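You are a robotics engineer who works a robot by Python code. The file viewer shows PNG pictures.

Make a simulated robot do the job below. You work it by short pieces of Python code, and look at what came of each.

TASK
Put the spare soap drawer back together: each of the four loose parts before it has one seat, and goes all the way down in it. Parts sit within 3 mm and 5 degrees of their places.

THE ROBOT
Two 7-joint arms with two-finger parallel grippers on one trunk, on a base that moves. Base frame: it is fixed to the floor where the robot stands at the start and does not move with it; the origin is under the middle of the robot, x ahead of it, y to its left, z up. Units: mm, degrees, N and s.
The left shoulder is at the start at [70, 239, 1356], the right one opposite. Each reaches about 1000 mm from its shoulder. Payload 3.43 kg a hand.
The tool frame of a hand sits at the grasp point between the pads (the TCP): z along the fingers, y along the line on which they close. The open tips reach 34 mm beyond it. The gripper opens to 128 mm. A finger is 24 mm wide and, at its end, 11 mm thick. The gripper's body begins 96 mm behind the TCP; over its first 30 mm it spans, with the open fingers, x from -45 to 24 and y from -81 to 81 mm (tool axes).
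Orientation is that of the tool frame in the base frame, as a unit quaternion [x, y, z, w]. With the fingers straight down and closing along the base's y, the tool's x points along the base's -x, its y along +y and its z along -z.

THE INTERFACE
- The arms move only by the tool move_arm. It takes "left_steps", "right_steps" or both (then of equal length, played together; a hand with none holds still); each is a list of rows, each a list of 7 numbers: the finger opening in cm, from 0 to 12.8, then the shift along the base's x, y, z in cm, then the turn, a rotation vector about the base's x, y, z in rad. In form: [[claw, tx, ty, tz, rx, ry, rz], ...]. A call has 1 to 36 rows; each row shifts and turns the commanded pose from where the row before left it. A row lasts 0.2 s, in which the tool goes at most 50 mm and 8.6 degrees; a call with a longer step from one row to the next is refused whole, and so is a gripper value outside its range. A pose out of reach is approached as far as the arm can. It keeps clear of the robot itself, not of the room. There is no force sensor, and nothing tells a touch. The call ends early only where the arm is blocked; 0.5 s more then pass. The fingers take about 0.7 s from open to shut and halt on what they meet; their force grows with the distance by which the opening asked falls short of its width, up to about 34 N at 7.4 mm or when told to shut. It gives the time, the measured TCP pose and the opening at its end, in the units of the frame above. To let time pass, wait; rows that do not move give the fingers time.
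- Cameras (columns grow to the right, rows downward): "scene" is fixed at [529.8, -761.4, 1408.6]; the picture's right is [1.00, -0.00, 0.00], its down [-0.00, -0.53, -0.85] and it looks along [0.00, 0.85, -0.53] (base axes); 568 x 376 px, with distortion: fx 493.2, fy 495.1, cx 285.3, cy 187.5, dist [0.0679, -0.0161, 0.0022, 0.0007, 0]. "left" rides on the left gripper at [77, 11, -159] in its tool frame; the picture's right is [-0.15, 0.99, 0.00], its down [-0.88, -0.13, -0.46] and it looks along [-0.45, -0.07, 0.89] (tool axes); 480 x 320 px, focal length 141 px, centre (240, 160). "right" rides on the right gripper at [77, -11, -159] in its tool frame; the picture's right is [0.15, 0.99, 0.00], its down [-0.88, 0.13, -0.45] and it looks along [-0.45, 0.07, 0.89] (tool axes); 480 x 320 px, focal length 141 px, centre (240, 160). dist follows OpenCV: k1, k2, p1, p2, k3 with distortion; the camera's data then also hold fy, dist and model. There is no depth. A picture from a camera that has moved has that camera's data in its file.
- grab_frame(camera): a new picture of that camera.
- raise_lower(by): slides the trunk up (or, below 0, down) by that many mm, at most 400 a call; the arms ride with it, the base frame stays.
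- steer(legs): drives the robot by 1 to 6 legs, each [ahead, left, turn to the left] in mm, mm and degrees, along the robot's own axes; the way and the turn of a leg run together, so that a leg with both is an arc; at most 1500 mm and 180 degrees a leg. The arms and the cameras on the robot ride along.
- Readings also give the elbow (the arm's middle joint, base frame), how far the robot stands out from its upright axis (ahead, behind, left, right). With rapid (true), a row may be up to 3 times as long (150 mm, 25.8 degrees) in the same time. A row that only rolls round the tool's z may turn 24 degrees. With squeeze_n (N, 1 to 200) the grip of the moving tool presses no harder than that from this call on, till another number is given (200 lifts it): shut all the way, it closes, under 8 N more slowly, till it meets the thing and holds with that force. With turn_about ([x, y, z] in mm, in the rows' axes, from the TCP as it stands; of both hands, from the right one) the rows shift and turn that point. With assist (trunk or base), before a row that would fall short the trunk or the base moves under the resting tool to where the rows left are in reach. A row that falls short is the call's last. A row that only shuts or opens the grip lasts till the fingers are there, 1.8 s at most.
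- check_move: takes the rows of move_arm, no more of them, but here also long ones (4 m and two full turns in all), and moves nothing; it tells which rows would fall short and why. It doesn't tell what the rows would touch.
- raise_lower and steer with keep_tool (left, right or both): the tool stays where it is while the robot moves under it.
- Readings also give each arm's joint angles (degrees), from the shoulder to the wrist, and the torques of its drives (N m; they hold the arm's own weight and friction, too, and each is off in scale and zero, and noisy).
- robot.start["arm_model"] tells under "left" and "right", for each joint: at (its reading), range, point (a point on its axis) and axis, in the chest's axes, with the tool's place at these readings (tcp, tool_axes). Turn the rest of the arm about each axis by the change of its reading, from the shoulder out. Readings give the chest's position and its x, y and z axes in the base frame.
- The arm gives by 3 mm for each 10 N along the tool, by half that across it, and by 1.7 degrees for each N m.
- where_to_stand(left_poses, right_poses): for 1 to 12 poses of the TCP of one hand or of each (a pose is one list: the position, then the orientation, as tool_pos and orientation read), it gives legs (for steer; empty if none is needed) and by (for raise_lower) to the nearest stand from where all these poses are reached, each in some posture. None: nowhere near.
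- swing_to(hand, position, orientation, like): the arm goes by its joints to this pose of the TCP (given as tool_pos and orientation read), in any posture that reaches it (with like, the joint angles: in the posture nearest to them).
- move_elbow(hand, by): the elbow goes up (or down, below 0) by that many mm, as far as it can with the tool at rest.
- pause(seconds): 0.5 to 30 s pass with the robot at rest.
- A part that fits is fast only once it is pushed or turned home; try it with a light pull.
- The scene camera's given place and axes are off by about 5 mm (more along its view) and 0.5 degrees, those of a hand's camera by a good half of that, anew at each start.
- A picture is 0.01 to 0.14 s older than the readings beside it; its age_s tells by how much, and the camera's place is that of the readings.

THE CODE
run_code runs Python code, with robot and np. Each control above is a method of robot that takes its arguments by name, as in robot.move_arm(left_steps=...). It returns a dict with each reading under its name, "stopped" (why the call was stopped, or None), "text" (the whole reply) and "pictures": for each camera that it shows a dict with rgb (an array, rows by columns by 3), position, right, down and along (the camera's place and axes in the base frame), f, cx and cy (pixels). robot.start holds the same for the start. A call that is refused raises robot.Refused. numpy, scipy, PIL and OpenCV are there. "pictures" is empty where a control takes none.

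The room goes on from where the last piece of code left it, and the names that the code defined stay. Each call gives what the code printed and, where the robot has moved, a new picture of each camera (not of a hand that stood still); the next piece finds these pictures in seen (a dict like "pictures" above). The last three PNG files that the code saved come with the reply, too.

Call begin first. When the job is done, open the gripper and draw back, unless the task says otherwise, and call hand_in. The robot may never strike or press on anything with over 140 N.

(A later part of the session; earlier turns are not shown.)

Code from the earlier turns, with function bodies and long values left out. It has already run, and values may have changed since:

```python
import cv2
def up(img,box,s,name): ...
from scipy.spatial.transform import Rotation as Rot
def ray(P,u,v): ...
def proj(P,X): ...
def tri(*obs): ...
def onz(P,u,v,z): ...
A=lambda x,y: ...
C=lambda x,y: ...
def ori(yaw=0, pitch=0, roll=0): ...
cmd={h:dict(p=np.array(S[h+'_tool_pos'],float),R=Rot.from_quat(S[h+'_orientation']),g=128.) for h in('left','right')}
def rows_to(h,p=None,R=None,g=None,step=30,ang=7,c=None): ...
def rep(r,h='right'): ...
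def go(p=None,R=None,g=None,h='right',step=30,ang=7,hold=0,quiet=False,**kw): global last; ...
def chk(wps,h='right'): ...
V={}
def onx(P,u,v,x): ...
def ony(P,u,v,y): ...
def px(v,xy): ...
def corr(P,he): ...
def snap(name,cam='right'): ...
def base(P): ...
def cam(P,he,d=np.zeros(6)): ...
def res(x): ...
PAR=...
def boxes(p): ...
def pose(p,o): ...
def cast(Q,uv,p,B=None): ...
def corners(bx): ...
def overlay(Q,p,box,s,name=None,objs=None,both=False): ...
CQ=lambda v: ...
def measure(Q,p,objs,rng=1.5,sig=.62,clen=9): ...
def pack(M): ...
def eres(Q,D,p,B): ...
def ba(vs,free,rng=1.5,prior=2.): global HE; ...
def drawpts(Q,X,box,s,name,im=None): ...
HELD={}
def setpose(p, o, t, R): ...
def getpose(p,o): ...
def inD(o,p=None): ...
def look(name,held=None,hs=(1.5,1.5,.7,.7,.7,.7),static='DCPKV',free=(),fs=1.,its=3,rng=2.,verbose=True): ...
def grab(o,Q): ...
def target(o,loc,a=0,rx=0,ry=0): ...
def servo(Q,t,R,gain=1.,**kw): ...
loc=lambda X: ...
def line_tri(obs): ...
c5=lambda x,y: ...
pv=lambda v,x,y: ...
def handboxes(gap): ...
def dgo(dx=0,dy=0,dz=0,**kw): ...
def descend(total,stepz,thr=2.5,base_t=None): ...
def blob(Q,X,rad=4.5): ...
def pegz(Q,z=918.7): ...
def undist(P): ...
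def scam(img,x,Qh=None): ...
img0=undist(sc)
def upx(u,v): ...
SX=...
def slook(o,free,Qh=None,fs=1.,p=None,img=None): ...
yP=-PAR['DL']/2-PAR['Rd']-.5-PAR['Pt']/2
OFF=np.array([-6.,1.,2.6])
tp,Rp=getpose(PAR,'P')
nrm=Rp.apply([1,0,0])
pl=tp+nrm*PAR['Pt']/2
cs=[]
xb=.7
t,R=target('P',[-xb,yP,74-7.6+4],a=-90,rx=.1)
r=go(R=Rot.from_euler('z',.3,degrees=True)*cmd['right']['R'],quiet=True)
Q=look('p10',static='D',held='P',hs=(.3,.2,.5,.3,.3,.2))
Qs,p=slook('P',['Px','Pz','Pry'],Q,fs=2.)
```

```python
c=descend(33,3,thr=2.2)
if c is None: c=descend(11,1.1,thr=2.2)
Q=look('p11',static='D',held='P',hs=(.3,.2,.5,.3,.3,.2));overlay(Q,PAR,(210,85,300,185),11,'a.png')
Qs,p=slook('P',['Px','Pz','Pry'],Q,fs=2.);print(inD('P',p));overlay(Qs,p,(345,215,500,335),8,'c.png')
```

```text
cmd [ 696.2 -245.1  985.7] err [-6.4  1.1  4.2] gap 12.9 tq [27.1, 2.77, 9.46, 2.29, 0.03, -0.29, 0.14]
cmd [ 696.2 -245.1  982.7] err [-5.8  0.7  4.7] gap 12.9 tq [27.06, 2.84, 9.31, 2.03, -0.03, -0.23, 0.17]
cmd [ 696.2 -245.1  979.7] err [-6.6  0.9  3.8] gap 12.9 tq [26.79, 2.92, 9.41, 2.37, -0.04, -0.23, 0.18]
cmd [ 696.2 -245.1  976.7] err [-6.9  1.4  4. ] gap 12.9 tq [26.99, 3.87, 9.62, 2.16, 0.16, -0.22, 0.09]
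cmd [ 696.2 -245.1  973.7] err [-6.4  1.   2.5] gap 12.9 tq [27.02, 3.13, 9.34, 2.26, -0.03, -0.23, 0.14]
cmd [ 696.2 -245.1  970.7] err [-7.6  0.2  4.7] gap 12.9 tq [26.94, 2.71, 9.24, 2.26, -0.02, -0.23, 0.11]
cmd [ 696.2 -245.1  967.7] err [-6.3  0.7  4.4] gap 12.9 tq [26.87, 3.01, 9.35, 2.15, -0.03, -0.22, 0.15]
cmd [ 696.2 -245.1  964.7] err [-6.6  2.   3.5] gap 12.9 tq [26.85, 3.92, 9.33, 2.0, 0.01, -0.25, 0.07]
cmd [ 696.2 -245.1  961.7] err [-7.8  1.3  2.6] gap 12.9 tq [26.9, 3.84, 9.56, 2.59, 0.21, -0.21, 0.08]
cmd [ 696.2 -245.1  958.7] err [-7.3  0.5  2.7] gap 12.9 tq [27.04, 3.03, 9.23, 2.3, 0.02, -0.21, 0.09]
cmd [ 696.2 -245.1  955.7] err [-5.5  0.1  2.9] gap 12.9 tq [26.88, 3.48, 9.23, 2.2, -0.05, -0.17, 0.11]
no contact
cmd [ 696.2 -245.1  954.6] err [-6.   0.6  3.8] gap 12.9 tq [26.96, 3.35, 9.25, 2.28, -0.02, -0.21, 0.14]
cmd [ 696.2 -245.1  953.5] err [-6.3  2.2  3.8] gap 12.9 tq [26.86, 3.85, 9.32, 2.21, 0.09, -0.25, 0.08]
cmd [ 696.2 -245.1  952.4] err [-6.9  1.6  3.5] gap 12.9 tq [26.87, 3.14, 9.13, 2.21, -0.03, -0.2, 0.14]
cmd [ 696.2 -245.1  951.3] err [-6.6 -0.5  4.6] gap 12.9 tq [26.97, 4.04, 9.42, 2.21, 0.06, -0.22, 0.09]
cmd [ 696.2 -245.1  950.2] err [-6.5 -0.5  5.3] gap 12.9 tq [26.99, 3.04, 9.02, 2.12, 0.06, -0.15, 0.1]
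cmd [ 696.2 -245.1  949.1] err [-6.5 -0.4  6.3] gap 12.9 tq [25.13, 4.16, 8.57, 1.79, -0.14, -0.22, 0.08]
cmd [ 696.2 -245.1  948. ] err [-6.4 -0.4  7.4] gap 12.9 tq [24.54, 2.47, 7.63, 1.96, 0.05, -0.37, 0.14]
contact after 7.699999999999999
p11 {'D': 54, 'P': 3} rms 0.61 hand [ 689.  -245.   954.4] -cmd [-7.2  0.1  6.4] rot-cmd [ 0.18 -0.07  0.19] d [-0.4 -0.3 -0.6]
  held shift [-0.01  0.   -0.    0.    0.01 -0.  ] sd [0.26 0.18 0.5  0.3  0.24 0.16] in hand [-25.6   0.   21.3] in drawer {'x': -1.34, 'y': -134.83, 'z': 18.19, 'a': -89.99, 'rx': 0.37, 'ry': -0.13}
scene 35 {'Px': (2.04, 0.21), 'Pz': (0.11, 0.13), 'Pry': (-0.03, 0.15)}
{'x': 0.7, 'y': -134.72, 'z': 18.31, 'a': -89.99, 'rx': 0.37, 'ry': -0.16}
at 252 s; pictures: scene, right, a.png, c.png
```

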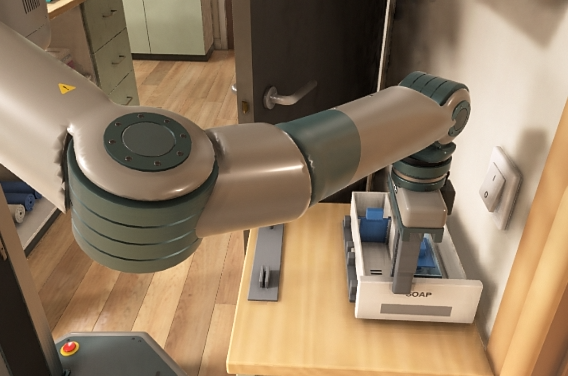

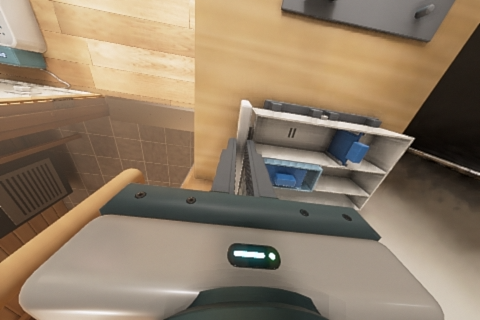

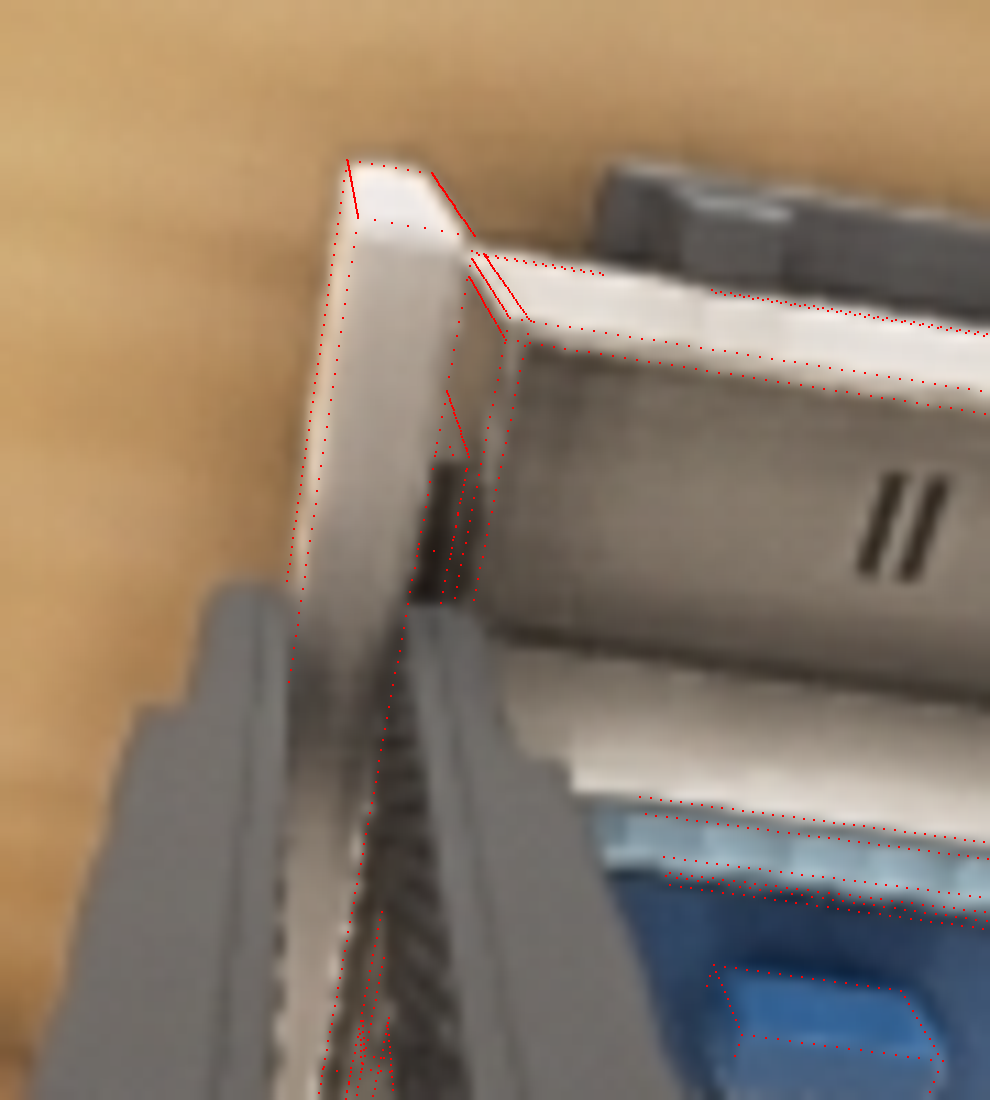

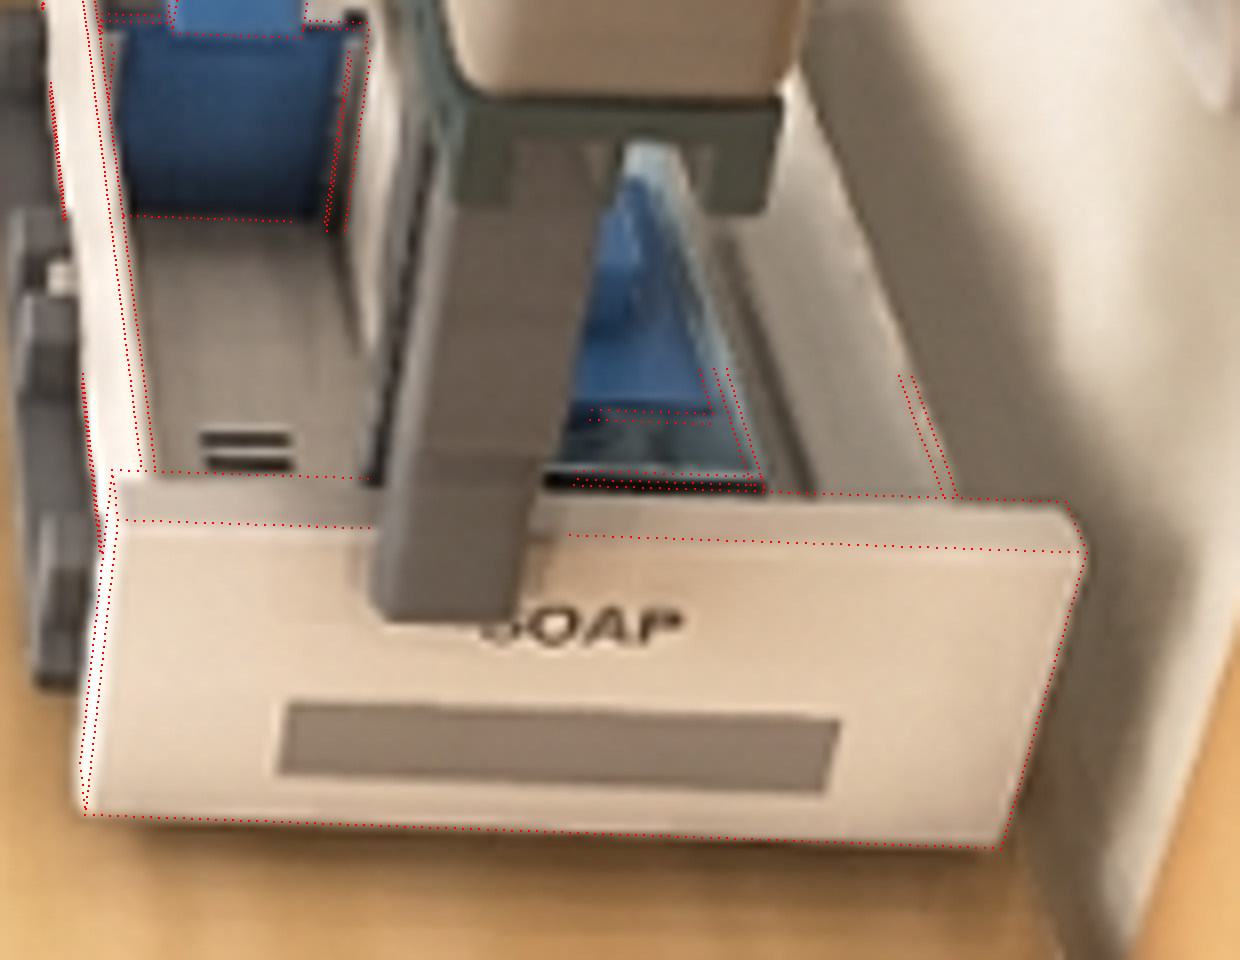

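```python
dgo(0,0,1.5)
Pp=dict(V['c1']['PAR']);tp0,Rp0=getpose(Pp,'P');td0,Rd0=getpose(Pp,'D')
def onplane(Q,u,v,t,R,ax,val):
    o,d=ray(Q,u,v);o=R.inv().apply(o-t);d=R.inv().apply(d);return (o+d*(val-o[ax])/d[ax]).round(1)
xf=-Pp['Pt']/2-Pp['Rd']
print('bar lower corners',[onplane(*pv(v,x,y),tp0,Rp0,0,xf) for v,x,y in[('b8',517,322),('b8',997,447),('b9',553,614),('b9',882,684),('b7',547,358),('b7',955,460)]])
print('bar top',[onplane(*pv(v,x,y),tp0,Rp0,0,xf) for v,x,y in[('b8',430,331),('b8',1062,485),('b9',497,625),('b9',925,712)]])
yt=-Pp['DL']/2-4.8
print('tongue top',[onplane(*pv(v,x,y),td0,Rd0,1,yt) for v,x,y in[('b3',897,392),('b3',288,265),('b3',600,325),('b2',930,265),('b2',203,90),('b2',560,178)]])
Qs0=scam(img0,SX);print('scene',[onplane(Qs0,*upx(220+x/5-.5,160+y/5-.5),td0,Rd0,1,yt) for x,y in[(830,636),(1135,645)]])
overlay(CQ('b8'),Pp,(180,10,310,100),11,'a.png');overlay(CQ('b3'),Pp,(220,40,300,110),14,'b.png');up(CQ('b8')['rgb'],(180,10,310,100),11,'c.png')
```

```text
cmd [ 696.2 -245.1  949.5] err [-6.4 -0.4  5.9] gap 12.9 tq [24.95, 4.22, 8.32, 2.31, -0.24, -0.29, 0.18]
bar lower corners [array([-13. , -42.8, -26.1]), array([-13. ,  43.4, -25.9]), array([-13. , -42.6, -25.6]), array([-13. ,  43.2, -25.3]), array([-13. , -42.6, -25.2]), array([-13. ,  42.6, -26.7])]
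bar top [array([-13. , -55.5, -19.3]), array([-13. ,  56.1, -20.7]), array([-13. , -55. , -18.9]), array([-13. ,  55.2, -19.2])]
tongue top [array([ -46.3, -125. ,   -7.5]), array([  47.3, -125. ,   -7.7]), array([   1.8, -125. ,   -8.4]), array([ -47.3, -125. ,   -8.4]), array([  47. , -125. ,   -7.9]), array([   2.9, -125. ,   -7.8])]
scene [array([ -42.8, -125. ,   -7.1]), array([  43.9, -125. ,   -5.6])]
at 253 s; pictures: scene, a.png, b.png, c.png
```

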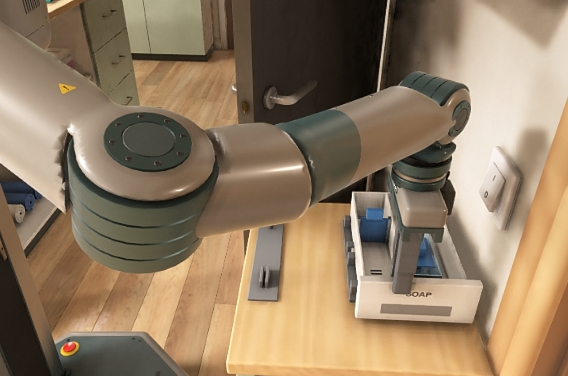

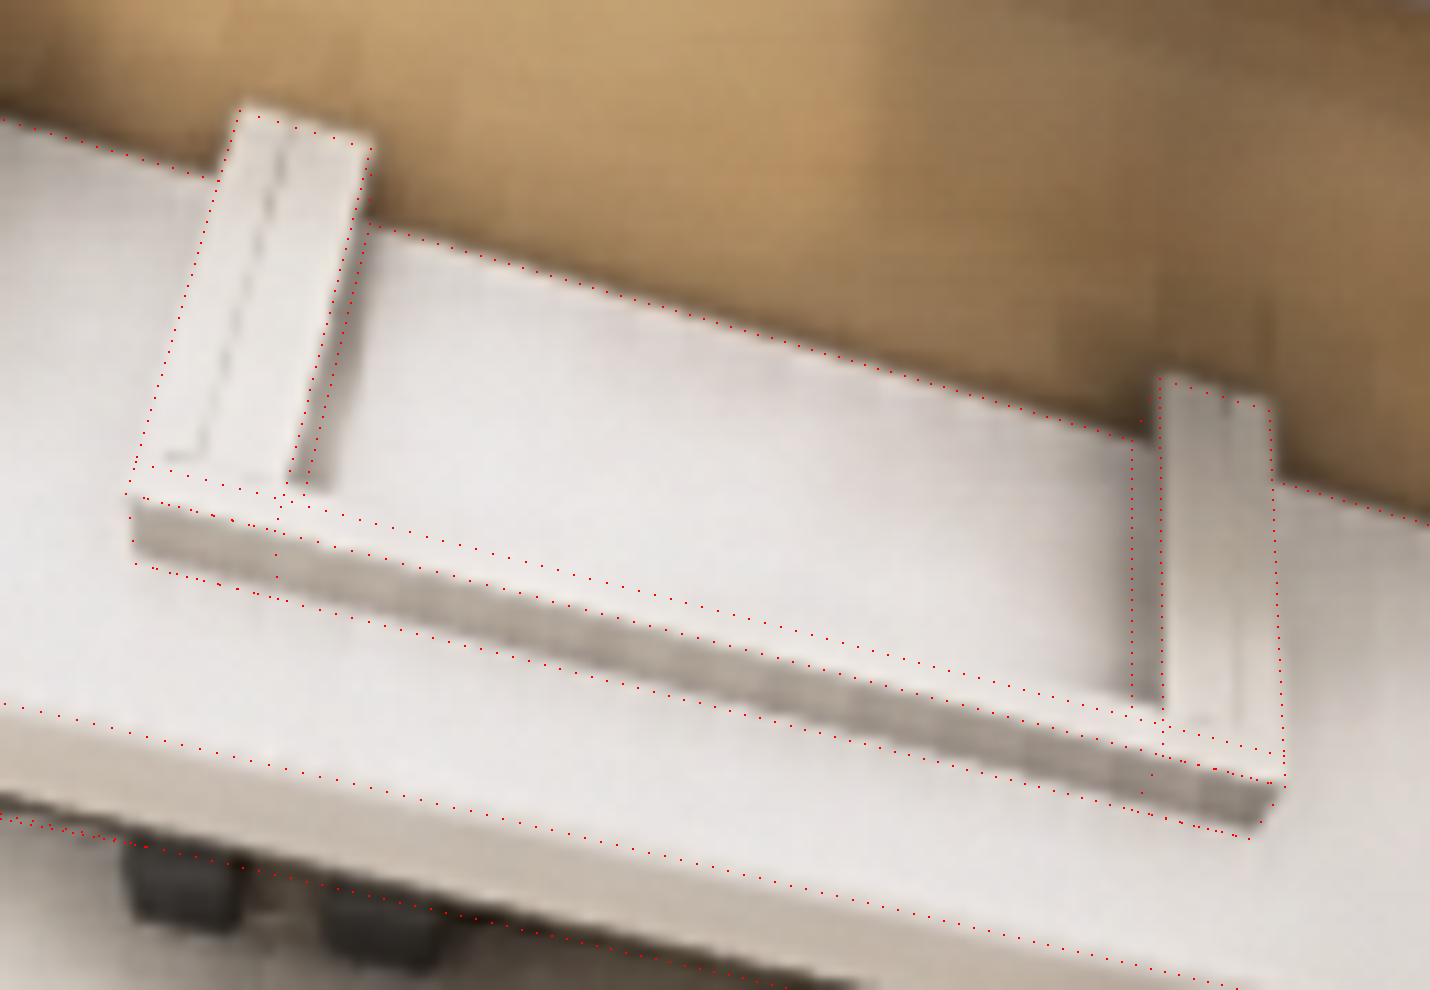

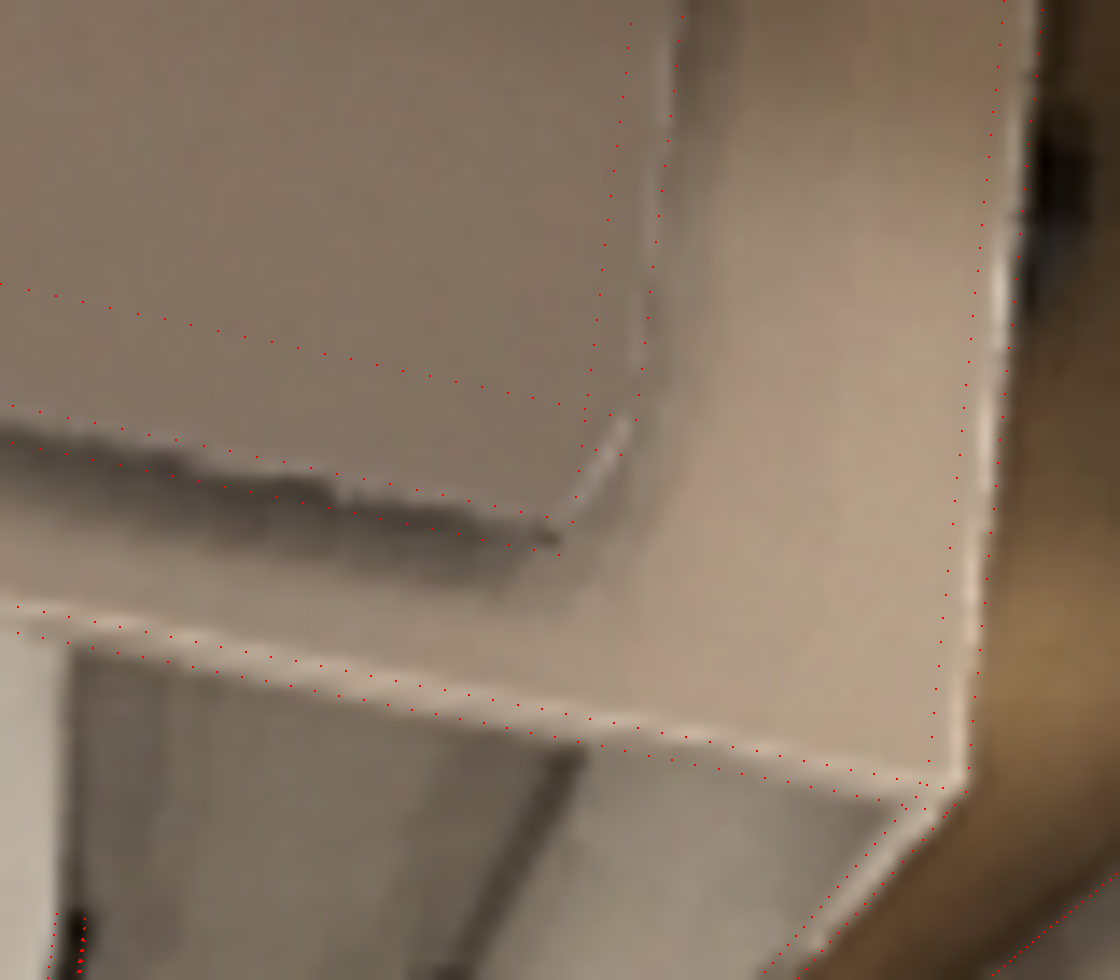

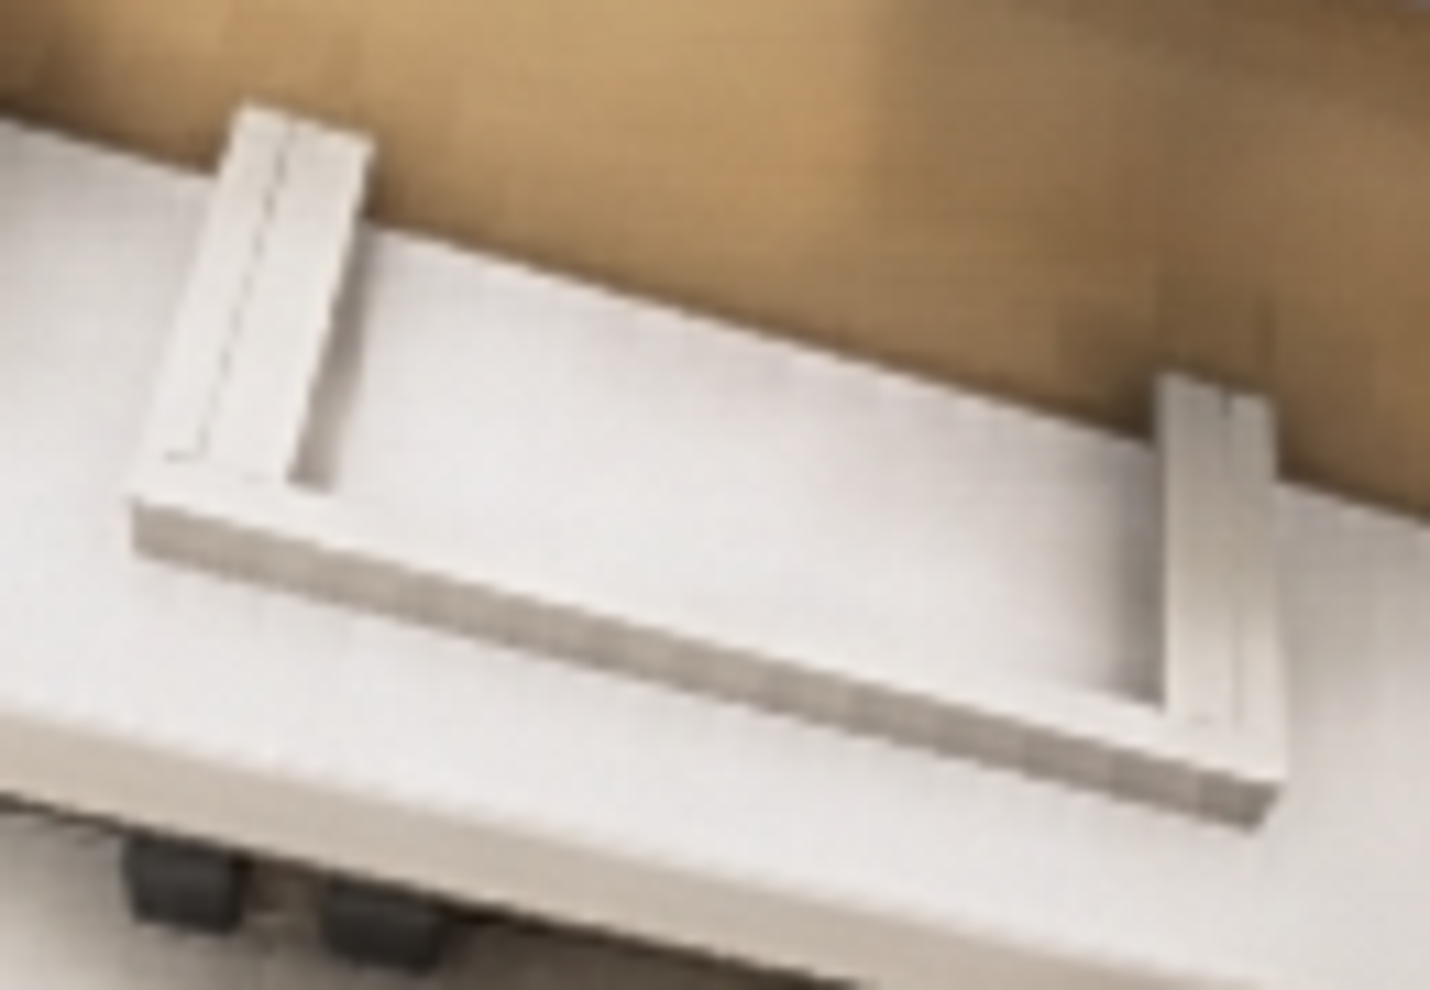

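```python
PAR['Rb']=6.2
ref=snap('s','scene')['rgb'].astype(np.float32).mean(2)
def shift(box,img):
    x0,y0,x1,y1=box;w=np.eye(2,3,dtype=np.float32)
    _,w=cv2.findTransformECC(ref[y0:y1,x0:x1],img[y0:y1,x0:x1],w,cv2.MOTION_TRANSLATION,(3,60,1e-5),None,3);return w[:,2].round(2)
def both():
    img=snap('s','scene')['rgb'].astype(np.float32).mean(2);print('   px shift: drawer rear',shift((345,186,385,225),img),'panel',shift((372,298,470,326),img))
for i in range(4):
    dgo(0,0,-1.2);both()
for i in range(2):
    dgo(0,0,3);both()
```

```text
cmd [ 696.2 -245.1  948.3] err [-6.4 -0.4  7.1] gap 12.9 tq [24.05, 3.51, 7.94, 1.57, -0.12, -0.16, 0.08]
   px shift: drawer rear [-0.01  0.03] panel [0.03 0.02]
cmd [ 696.2 -245.1  947.1] err [-5.8  1.1  7.4] gap 12.9 tq [23.36, 3.11, 7.15, 1.35, -0.11, -0.16, 0.1]
   px shift: drawer rear [-0.02  0.03] panel [0.   0.04]
cmd [ 696.2 -245.1  945.9] err [-5.7  1.3  8.6] gap 12.9 tq [22.21, 2.0, 6.79, 1.56, 0.13, -0.56, 0.14]
   px shift: drawer rear [0.   0.02] panel [-0.    0.07]
cmd [ 696.2 -245.1  944.7] err [-5.8  1.2  9.7] gap 12.9 tq [18.61, 2.63, 5.49, 1.21, 0.18, -0.3, 0.09]
   px shift: drawer rear [-0.02 -0.  ] panel [0.01 0.04]
cmd [ 696.2 -245.1  947.7] err [-6.   1.2  6.8] gap 12.9 tq [21.88, 4.13, 6.91, 2.11, 0.03, -0.04, 0.14]
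   px shift: drawer rear [-0.02  0.01] panel [ 0.01 -0.03]
cmd [ 696.2 -245.1  950.7] err [-7.1  1.6  4.9] gap 12.9 tq [26.03, 4.05, 8.95, 1.96, 0.14, -0.1, 0.06]
   px shift: drawer rear [-0.03  0.02] panel [-0.49 -0.15]
at 257 s; pictures: scene
```

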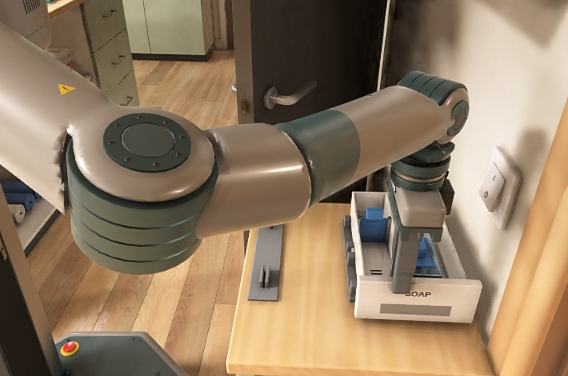

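```python
dgo(.3,0,-.9);both()
r=go(g=32,hold=3);both()
r=go(cmd['right']['p']+[0,0,40],step=8,hold=1);both()
r=go(np.array([690,-215,995])-OFF,g=128,step=10,hold=4)
Q=look('f1',static='DP',free=['Px','Py','Pz','Pa','Prx','Pry'],fs=1.);print(inD('P'));overlay(Q,PAR,(190,80,370,200),8,'a.png')
r=go(np.array([700,-130,995])-OFF,step=15,hold=2)
Q=look('f2',static='DP',free=['Px','Py','Pz','Pa','Prx','Pry'],fs=.7);print(inD('P'));up(Q['rgb'],(135,70,335,200),7,'b.png')
```

```text
cmd [ 696.5 -245.2  949.8] err [-7.2  1.2  5.7] gap 12.9 tq [26.23, 3.08, 8.65, 1.94, -0.15, -0.25, 0.12]
   px shift: drawer rear [-0.    0.07] panel [-0.53  0.14]
right pos [689.7, -245.1, 952.6] err [-6.8  0.1  2.8] rot err [0.2  0.22 0.45] gap 32.6 q [66.3, 33.7, -74.1, 79.0, -109.7, 87.7, -134.7] elb [416.6, -450.4, 1215.4] stop None
   px shift: drawer rear [0.01 0.02] panel [-0.45  0.37]
right pos [690.9, -244.1, 993.8] err [-5.6  1.1  4. ] rot err [0.2  0.22 0.45] gap 32.6 q [68.0, 34.3, -71.6, 81.1, -108.7, 91.8, -134.0] elb [419.6, -457.2, 1228.4] stop None
   px shift: drawer rear [-0.02 -0.  ] panel [-0.54  0.14]
right pos [689.6, -215.5, 994.5] err [-6.4  0.5  2.1] rot err [-0.02  0.34  0.56] gap 127.3 q [68.6, 31.6, -72.2, 81.1, -109.0, 92.6, -131.3] elb [431.7, -437.0, 1226.5] stop None
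f1 {'D': 30, 'P': 11} rms 0.72 hand [ 689.5 -215.   994.8] -cmd [-6.5  1.   2.4] rot-cmd [0.04 0.3  0.27] d [-0.1 -0.1  0.1]
   {'Px': (714.75, 1.0), 'Py': (-245.73, 0.44), 'Pz': (933.34, 1.0), 'Pa': (-92.83, 0.26), 'Prx': (0.33, 1.0), 'Pry': (-0.19, 0.99)}
{'x': -1.34, 'y': -134.47, 'z': 18.25, 'a': -89.96, 'rx': 0.34, 'ry': -0.17}
right pos [699.3, -130.5, 996.3] err [-6.7  0.5  3.9] rot err [-0.14  0.    0.33] gap 127.3 q [70.1, 22.3, -73.9, 76.6, -110.3, 92.8, -126.4] elb [457.3, -373.4, 1224.9] stop None
f2 {'D': 59, 'P': 18} rms 0.89 hand [ 699.7 -129.4  996.2] -cmd [-6.3  1.6  3.8] rot-cmd [-0.05 -0.09  0.05] d [0.8 0.7 0.1]
   {'Px': (714.64, 0.39), 'Py': (-245.58, 0.5), 'Pz': (932.65, 1.0), 'Pa': (-92.65, 0.5), 'Prx': (-0.65, 0.9), 'Pry': (-0.36, 0.43)}
{'x': -1.47, 'y': -134.33, 'z': 17.56, 'a': -89.79, 'rx': -0.63, 'ry': -0.39}
at 264 s; pictures: scene, right, a.png, b.png
```

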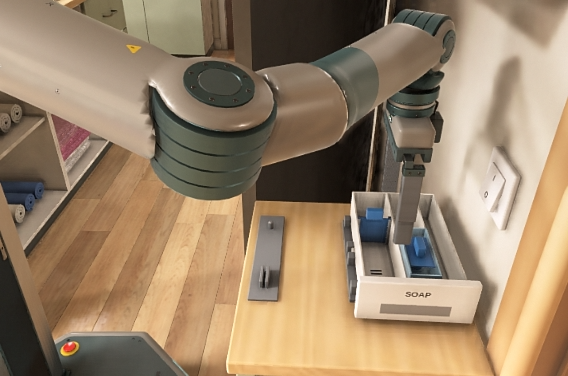

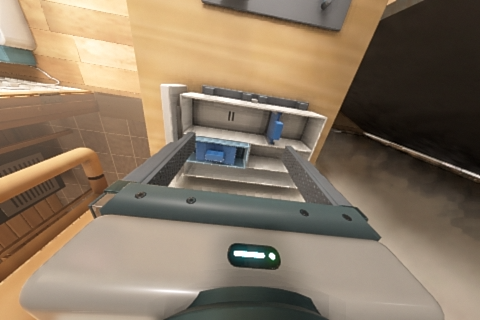

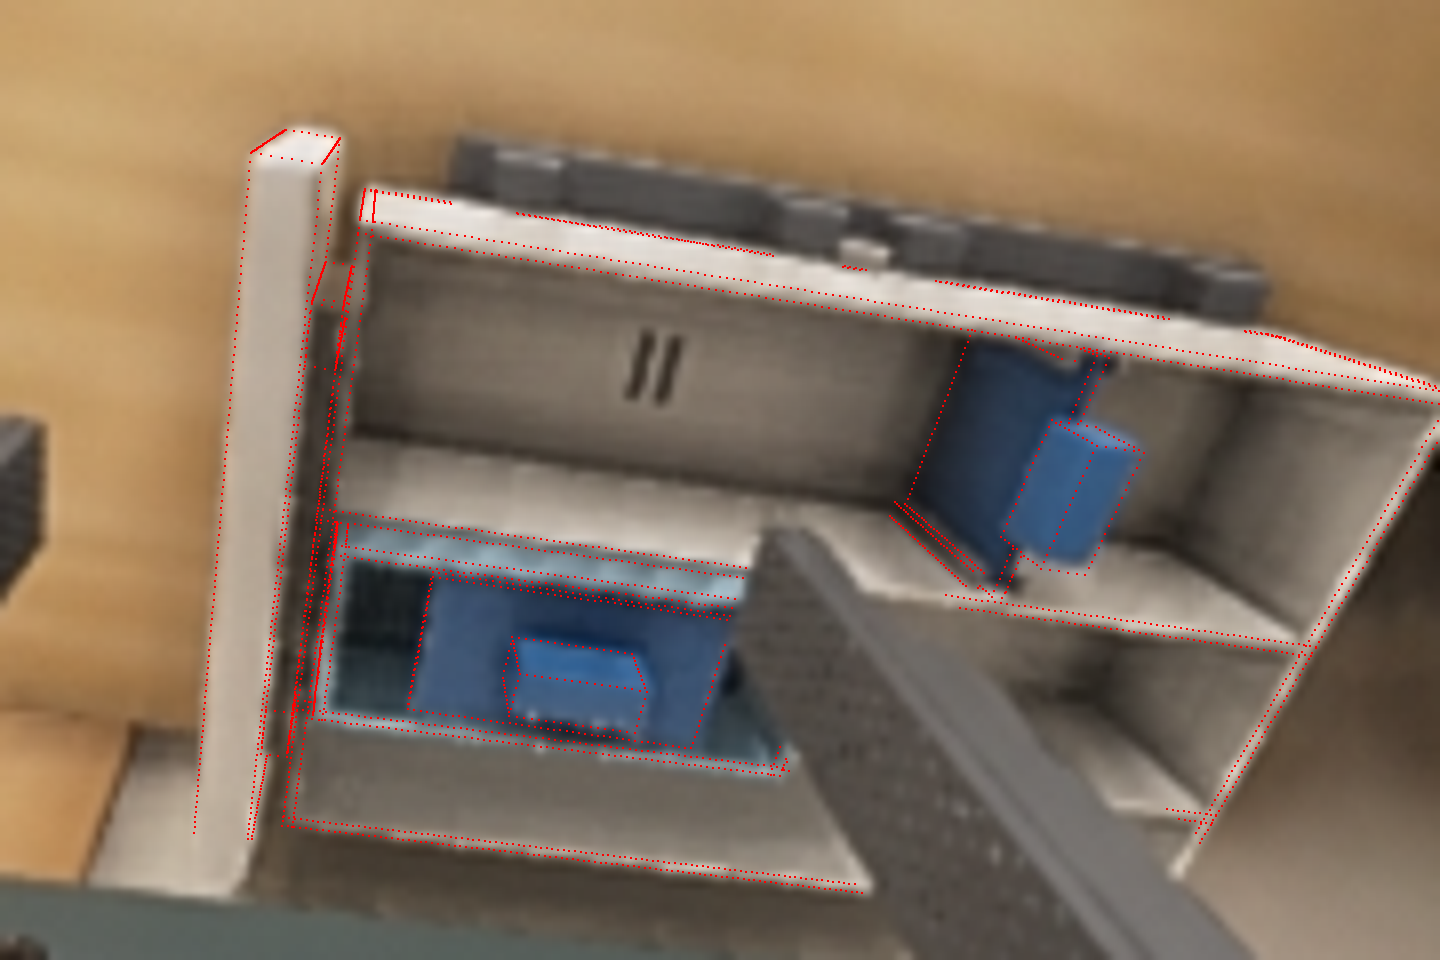

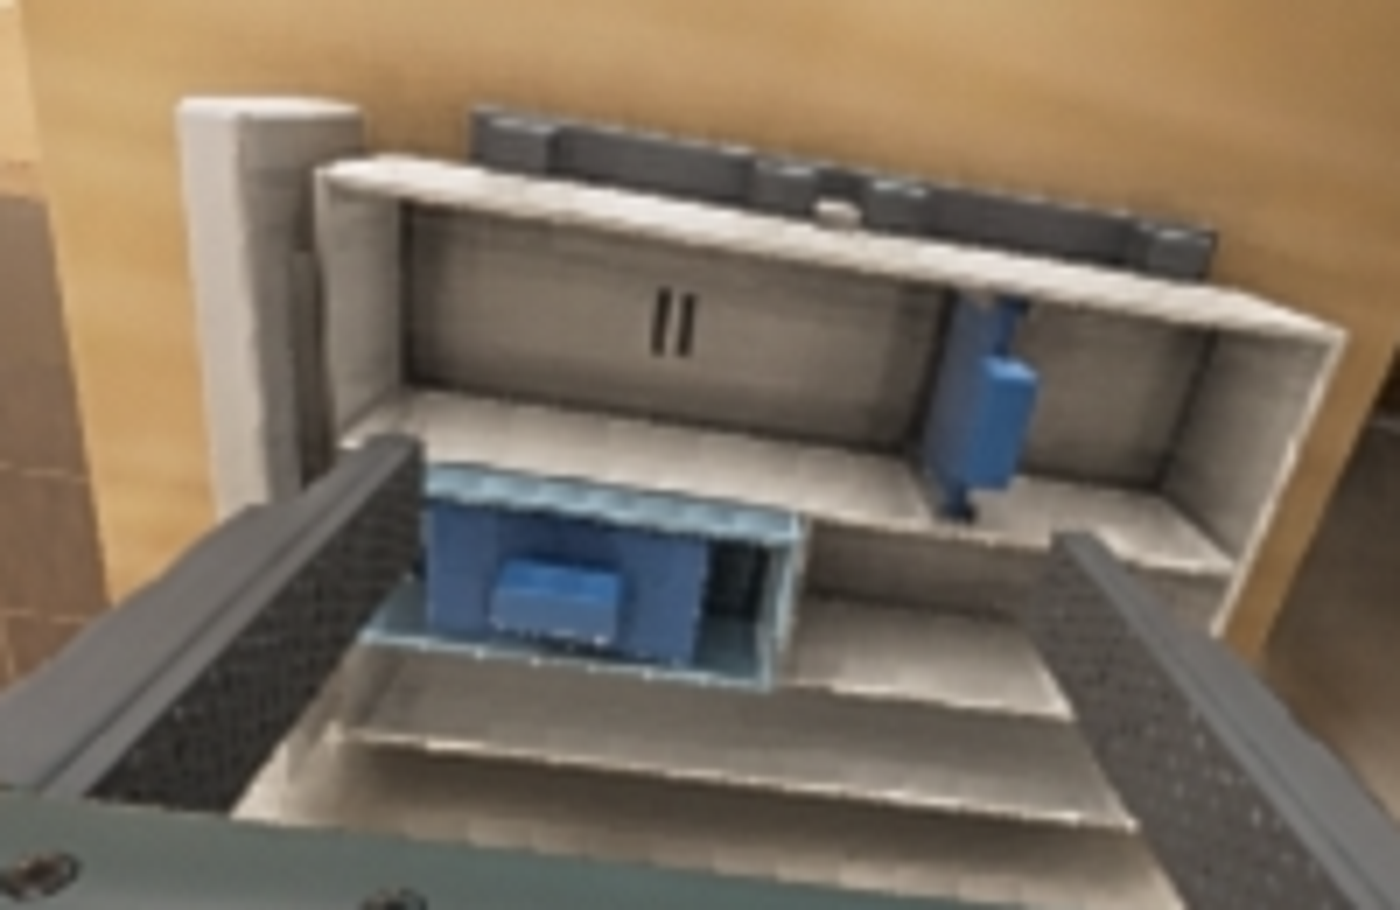

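```python
r=go(np.array([640,-150,1000])-OFF,step=15,quiet=True)
chk([(np.array([660,-150,990])-OFF,ori(0,35))])
r=go(np.array([660,-150,990])-OFF,ori(0,35),hold=2)
Q=look('f3',static='DCKVP',free=['Cz','Crx','Kz','Vz','Pz'],fs=1.5)
for o in 'CKVP':print(o,inD(o))
overlay(Q,PAR,(160,45,350,165),7,'a.png');up(Q['rgb'],(160,45,350,165),7,'b.png')
r=go(np.array([560,-200,1060])-OFF,ori(0,10),quiet=True)
r=go(np.array([440,-287,1110])-OFF,ori(0,0),hold=2)
r=robot.pause(seconds=2)
P=snap('s9','scene');up(P['rgb'],(220,130,530,376),4,'c.png')
```

```text
every row is in reach
right pos [659.8, -150.0, 990.4] err [-6.2  1.   3. ] rot err [-0.29 -0.17  0.15] gap 127.3 q [61.3, 35.8, -79.2, 111.8, -147.7, 82.4, -105.5] elb [392.6, -462.9, 1184.3] stop None
f3 {'V': 1, 'D': 69, 'K': 8, 'C': 12, 'P': 19} rms 1.28 hand [ 659.2 -151.3  991. ] -cmd [-6.8 -0.3  3.6] rot-cmd [-0.23 -0.09  0.22] d [-0.4 -0.3  0.4]
   {'Cz': (924.4, 0.37), 'Crx': (0.68, 0.69), 'Kz': (923.26, 0.66), 'Vz': (912.95, 1.5), 'Pz': (933.32, 0.47)}
C {'x': 13.52, 'y': -58.99, 'z': 9.31, 'a': 0.17, 'rx': 0.68, 'ry': 0.03}
K {'x': 14.56, 'y': -59.06, 'z': 8.17, 'a': -0.53, 'rx': 0.48, 'ry': -0.31}
V {'x': -42.25, 'y': 40.24, 'z': -2.14, 'a': 89.83, 'rx': 0.26, 'ry': 0.1}
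P {'x': -1.47, 'y': -134.33, 'z': 18.22, 'a': -89.79, 'rx': -0.63, 'ry': -0.39}
right pos [439.2, -288.1, 1111.9] err [-6.8 -0.1  4.5] rot err [0.11 0.   0.46] gap 127.3 q [70.2, 59.3, -66.8, 134.2, -93.2, 101.1, -107.8] elb [304.0, -591.7, 1286.1] stop None
at 273 s; pictures: scene, right, a.png, b.png, c.png
```

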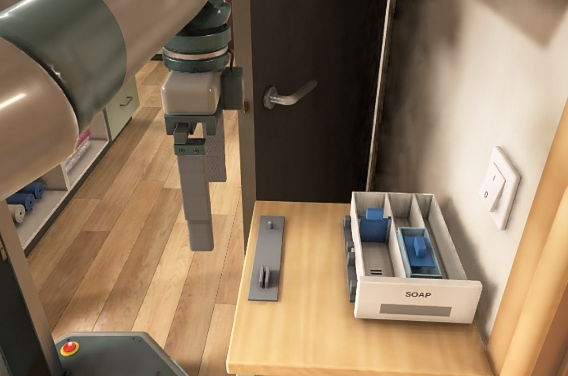

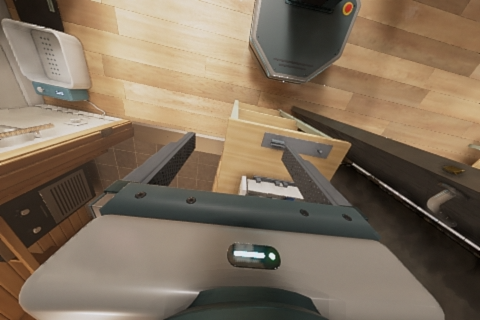

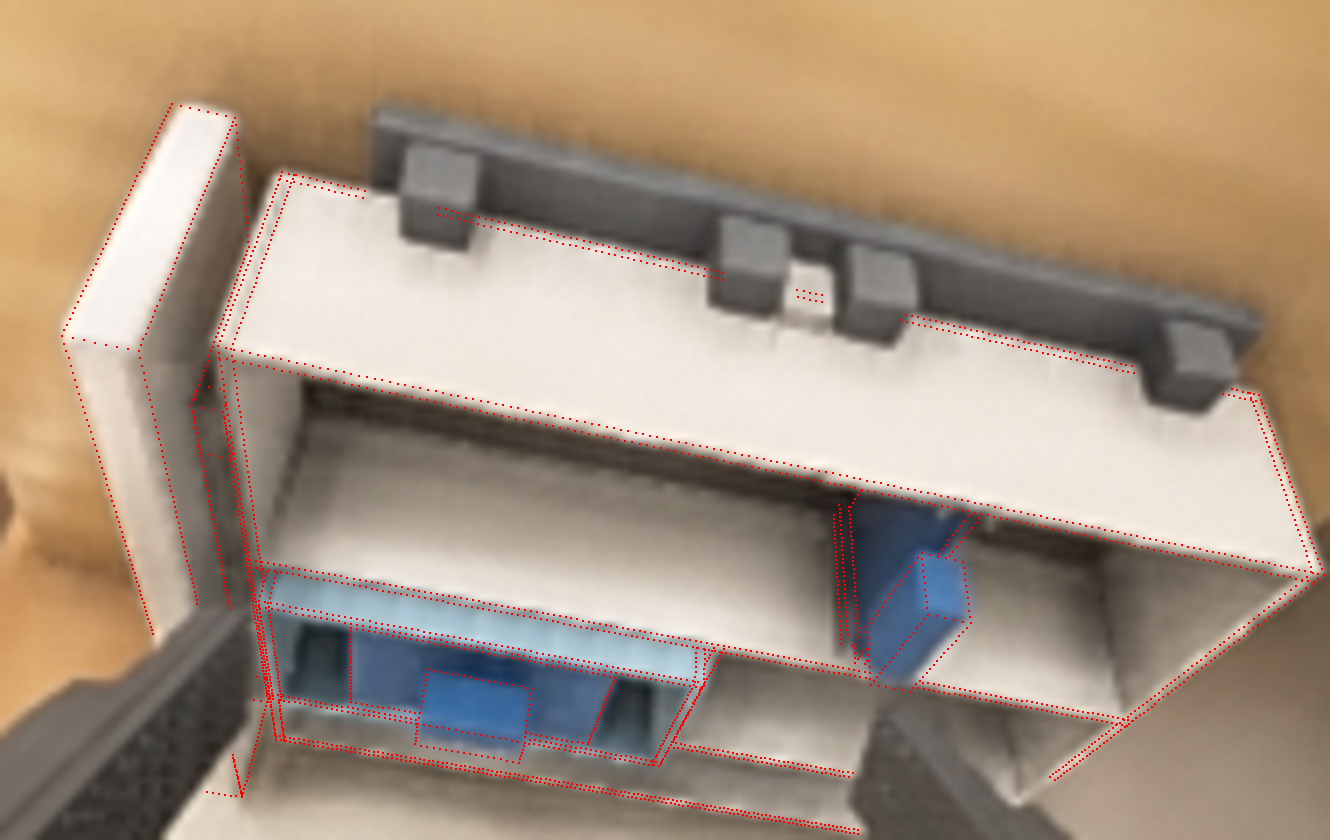

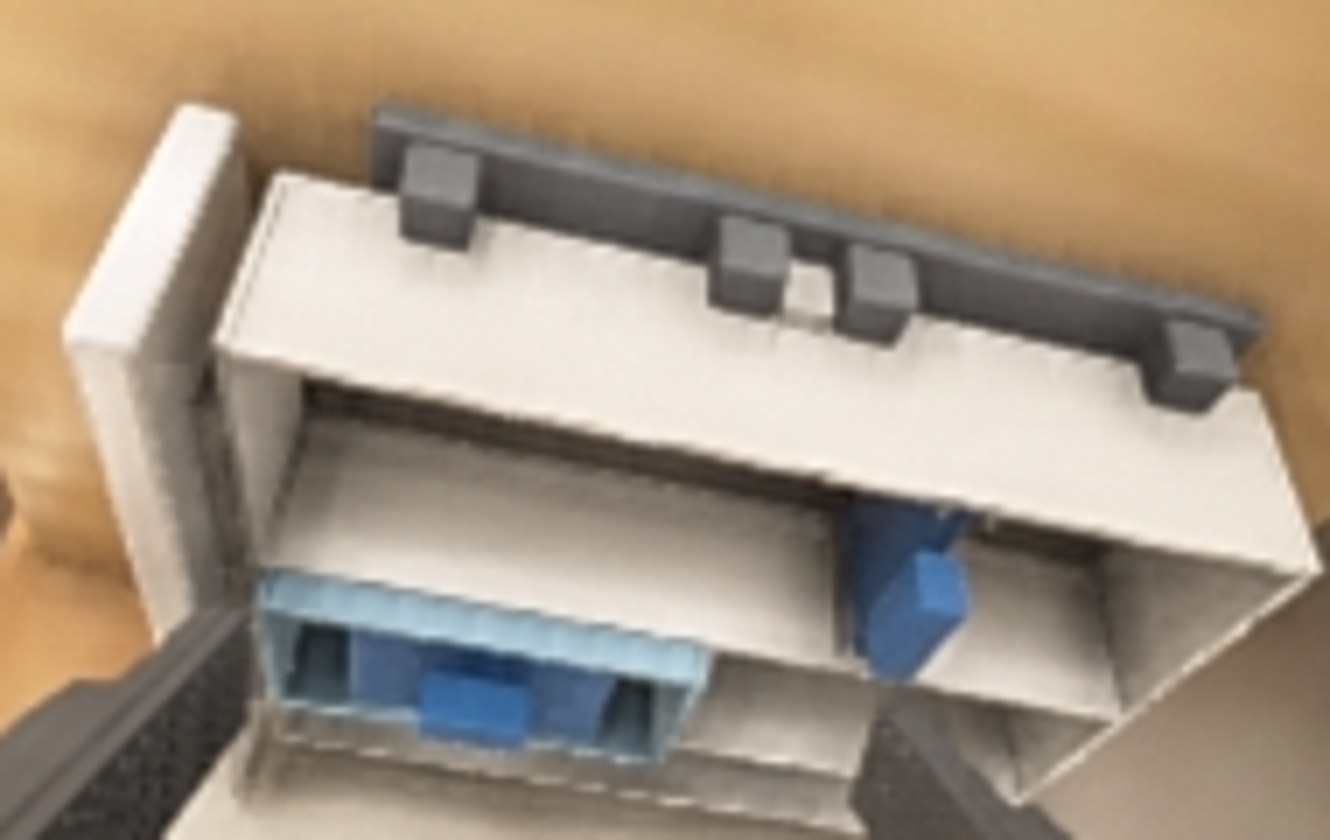

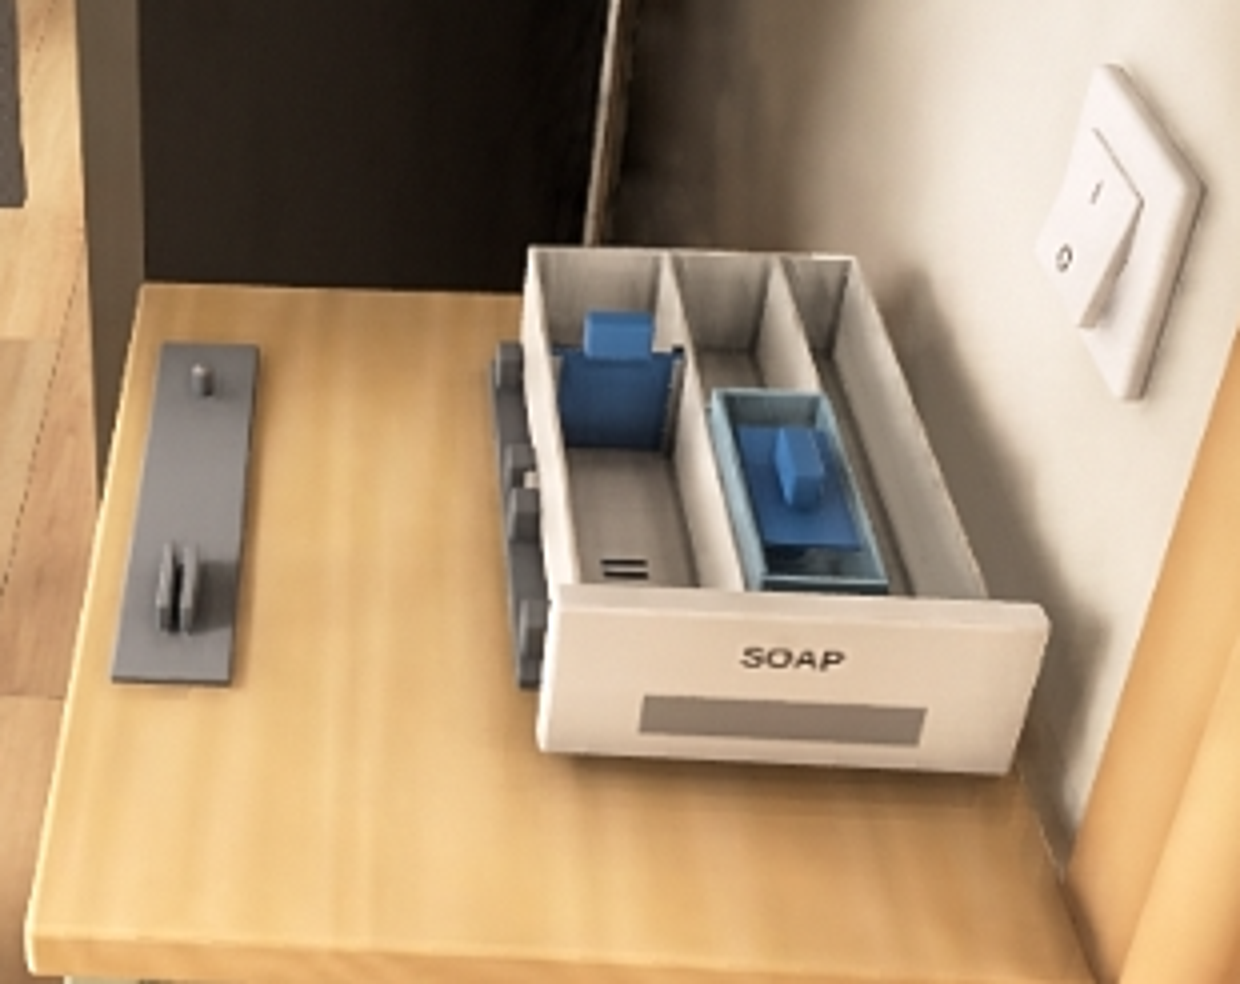

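Request:
hand_in()

```text
Handed in.
```

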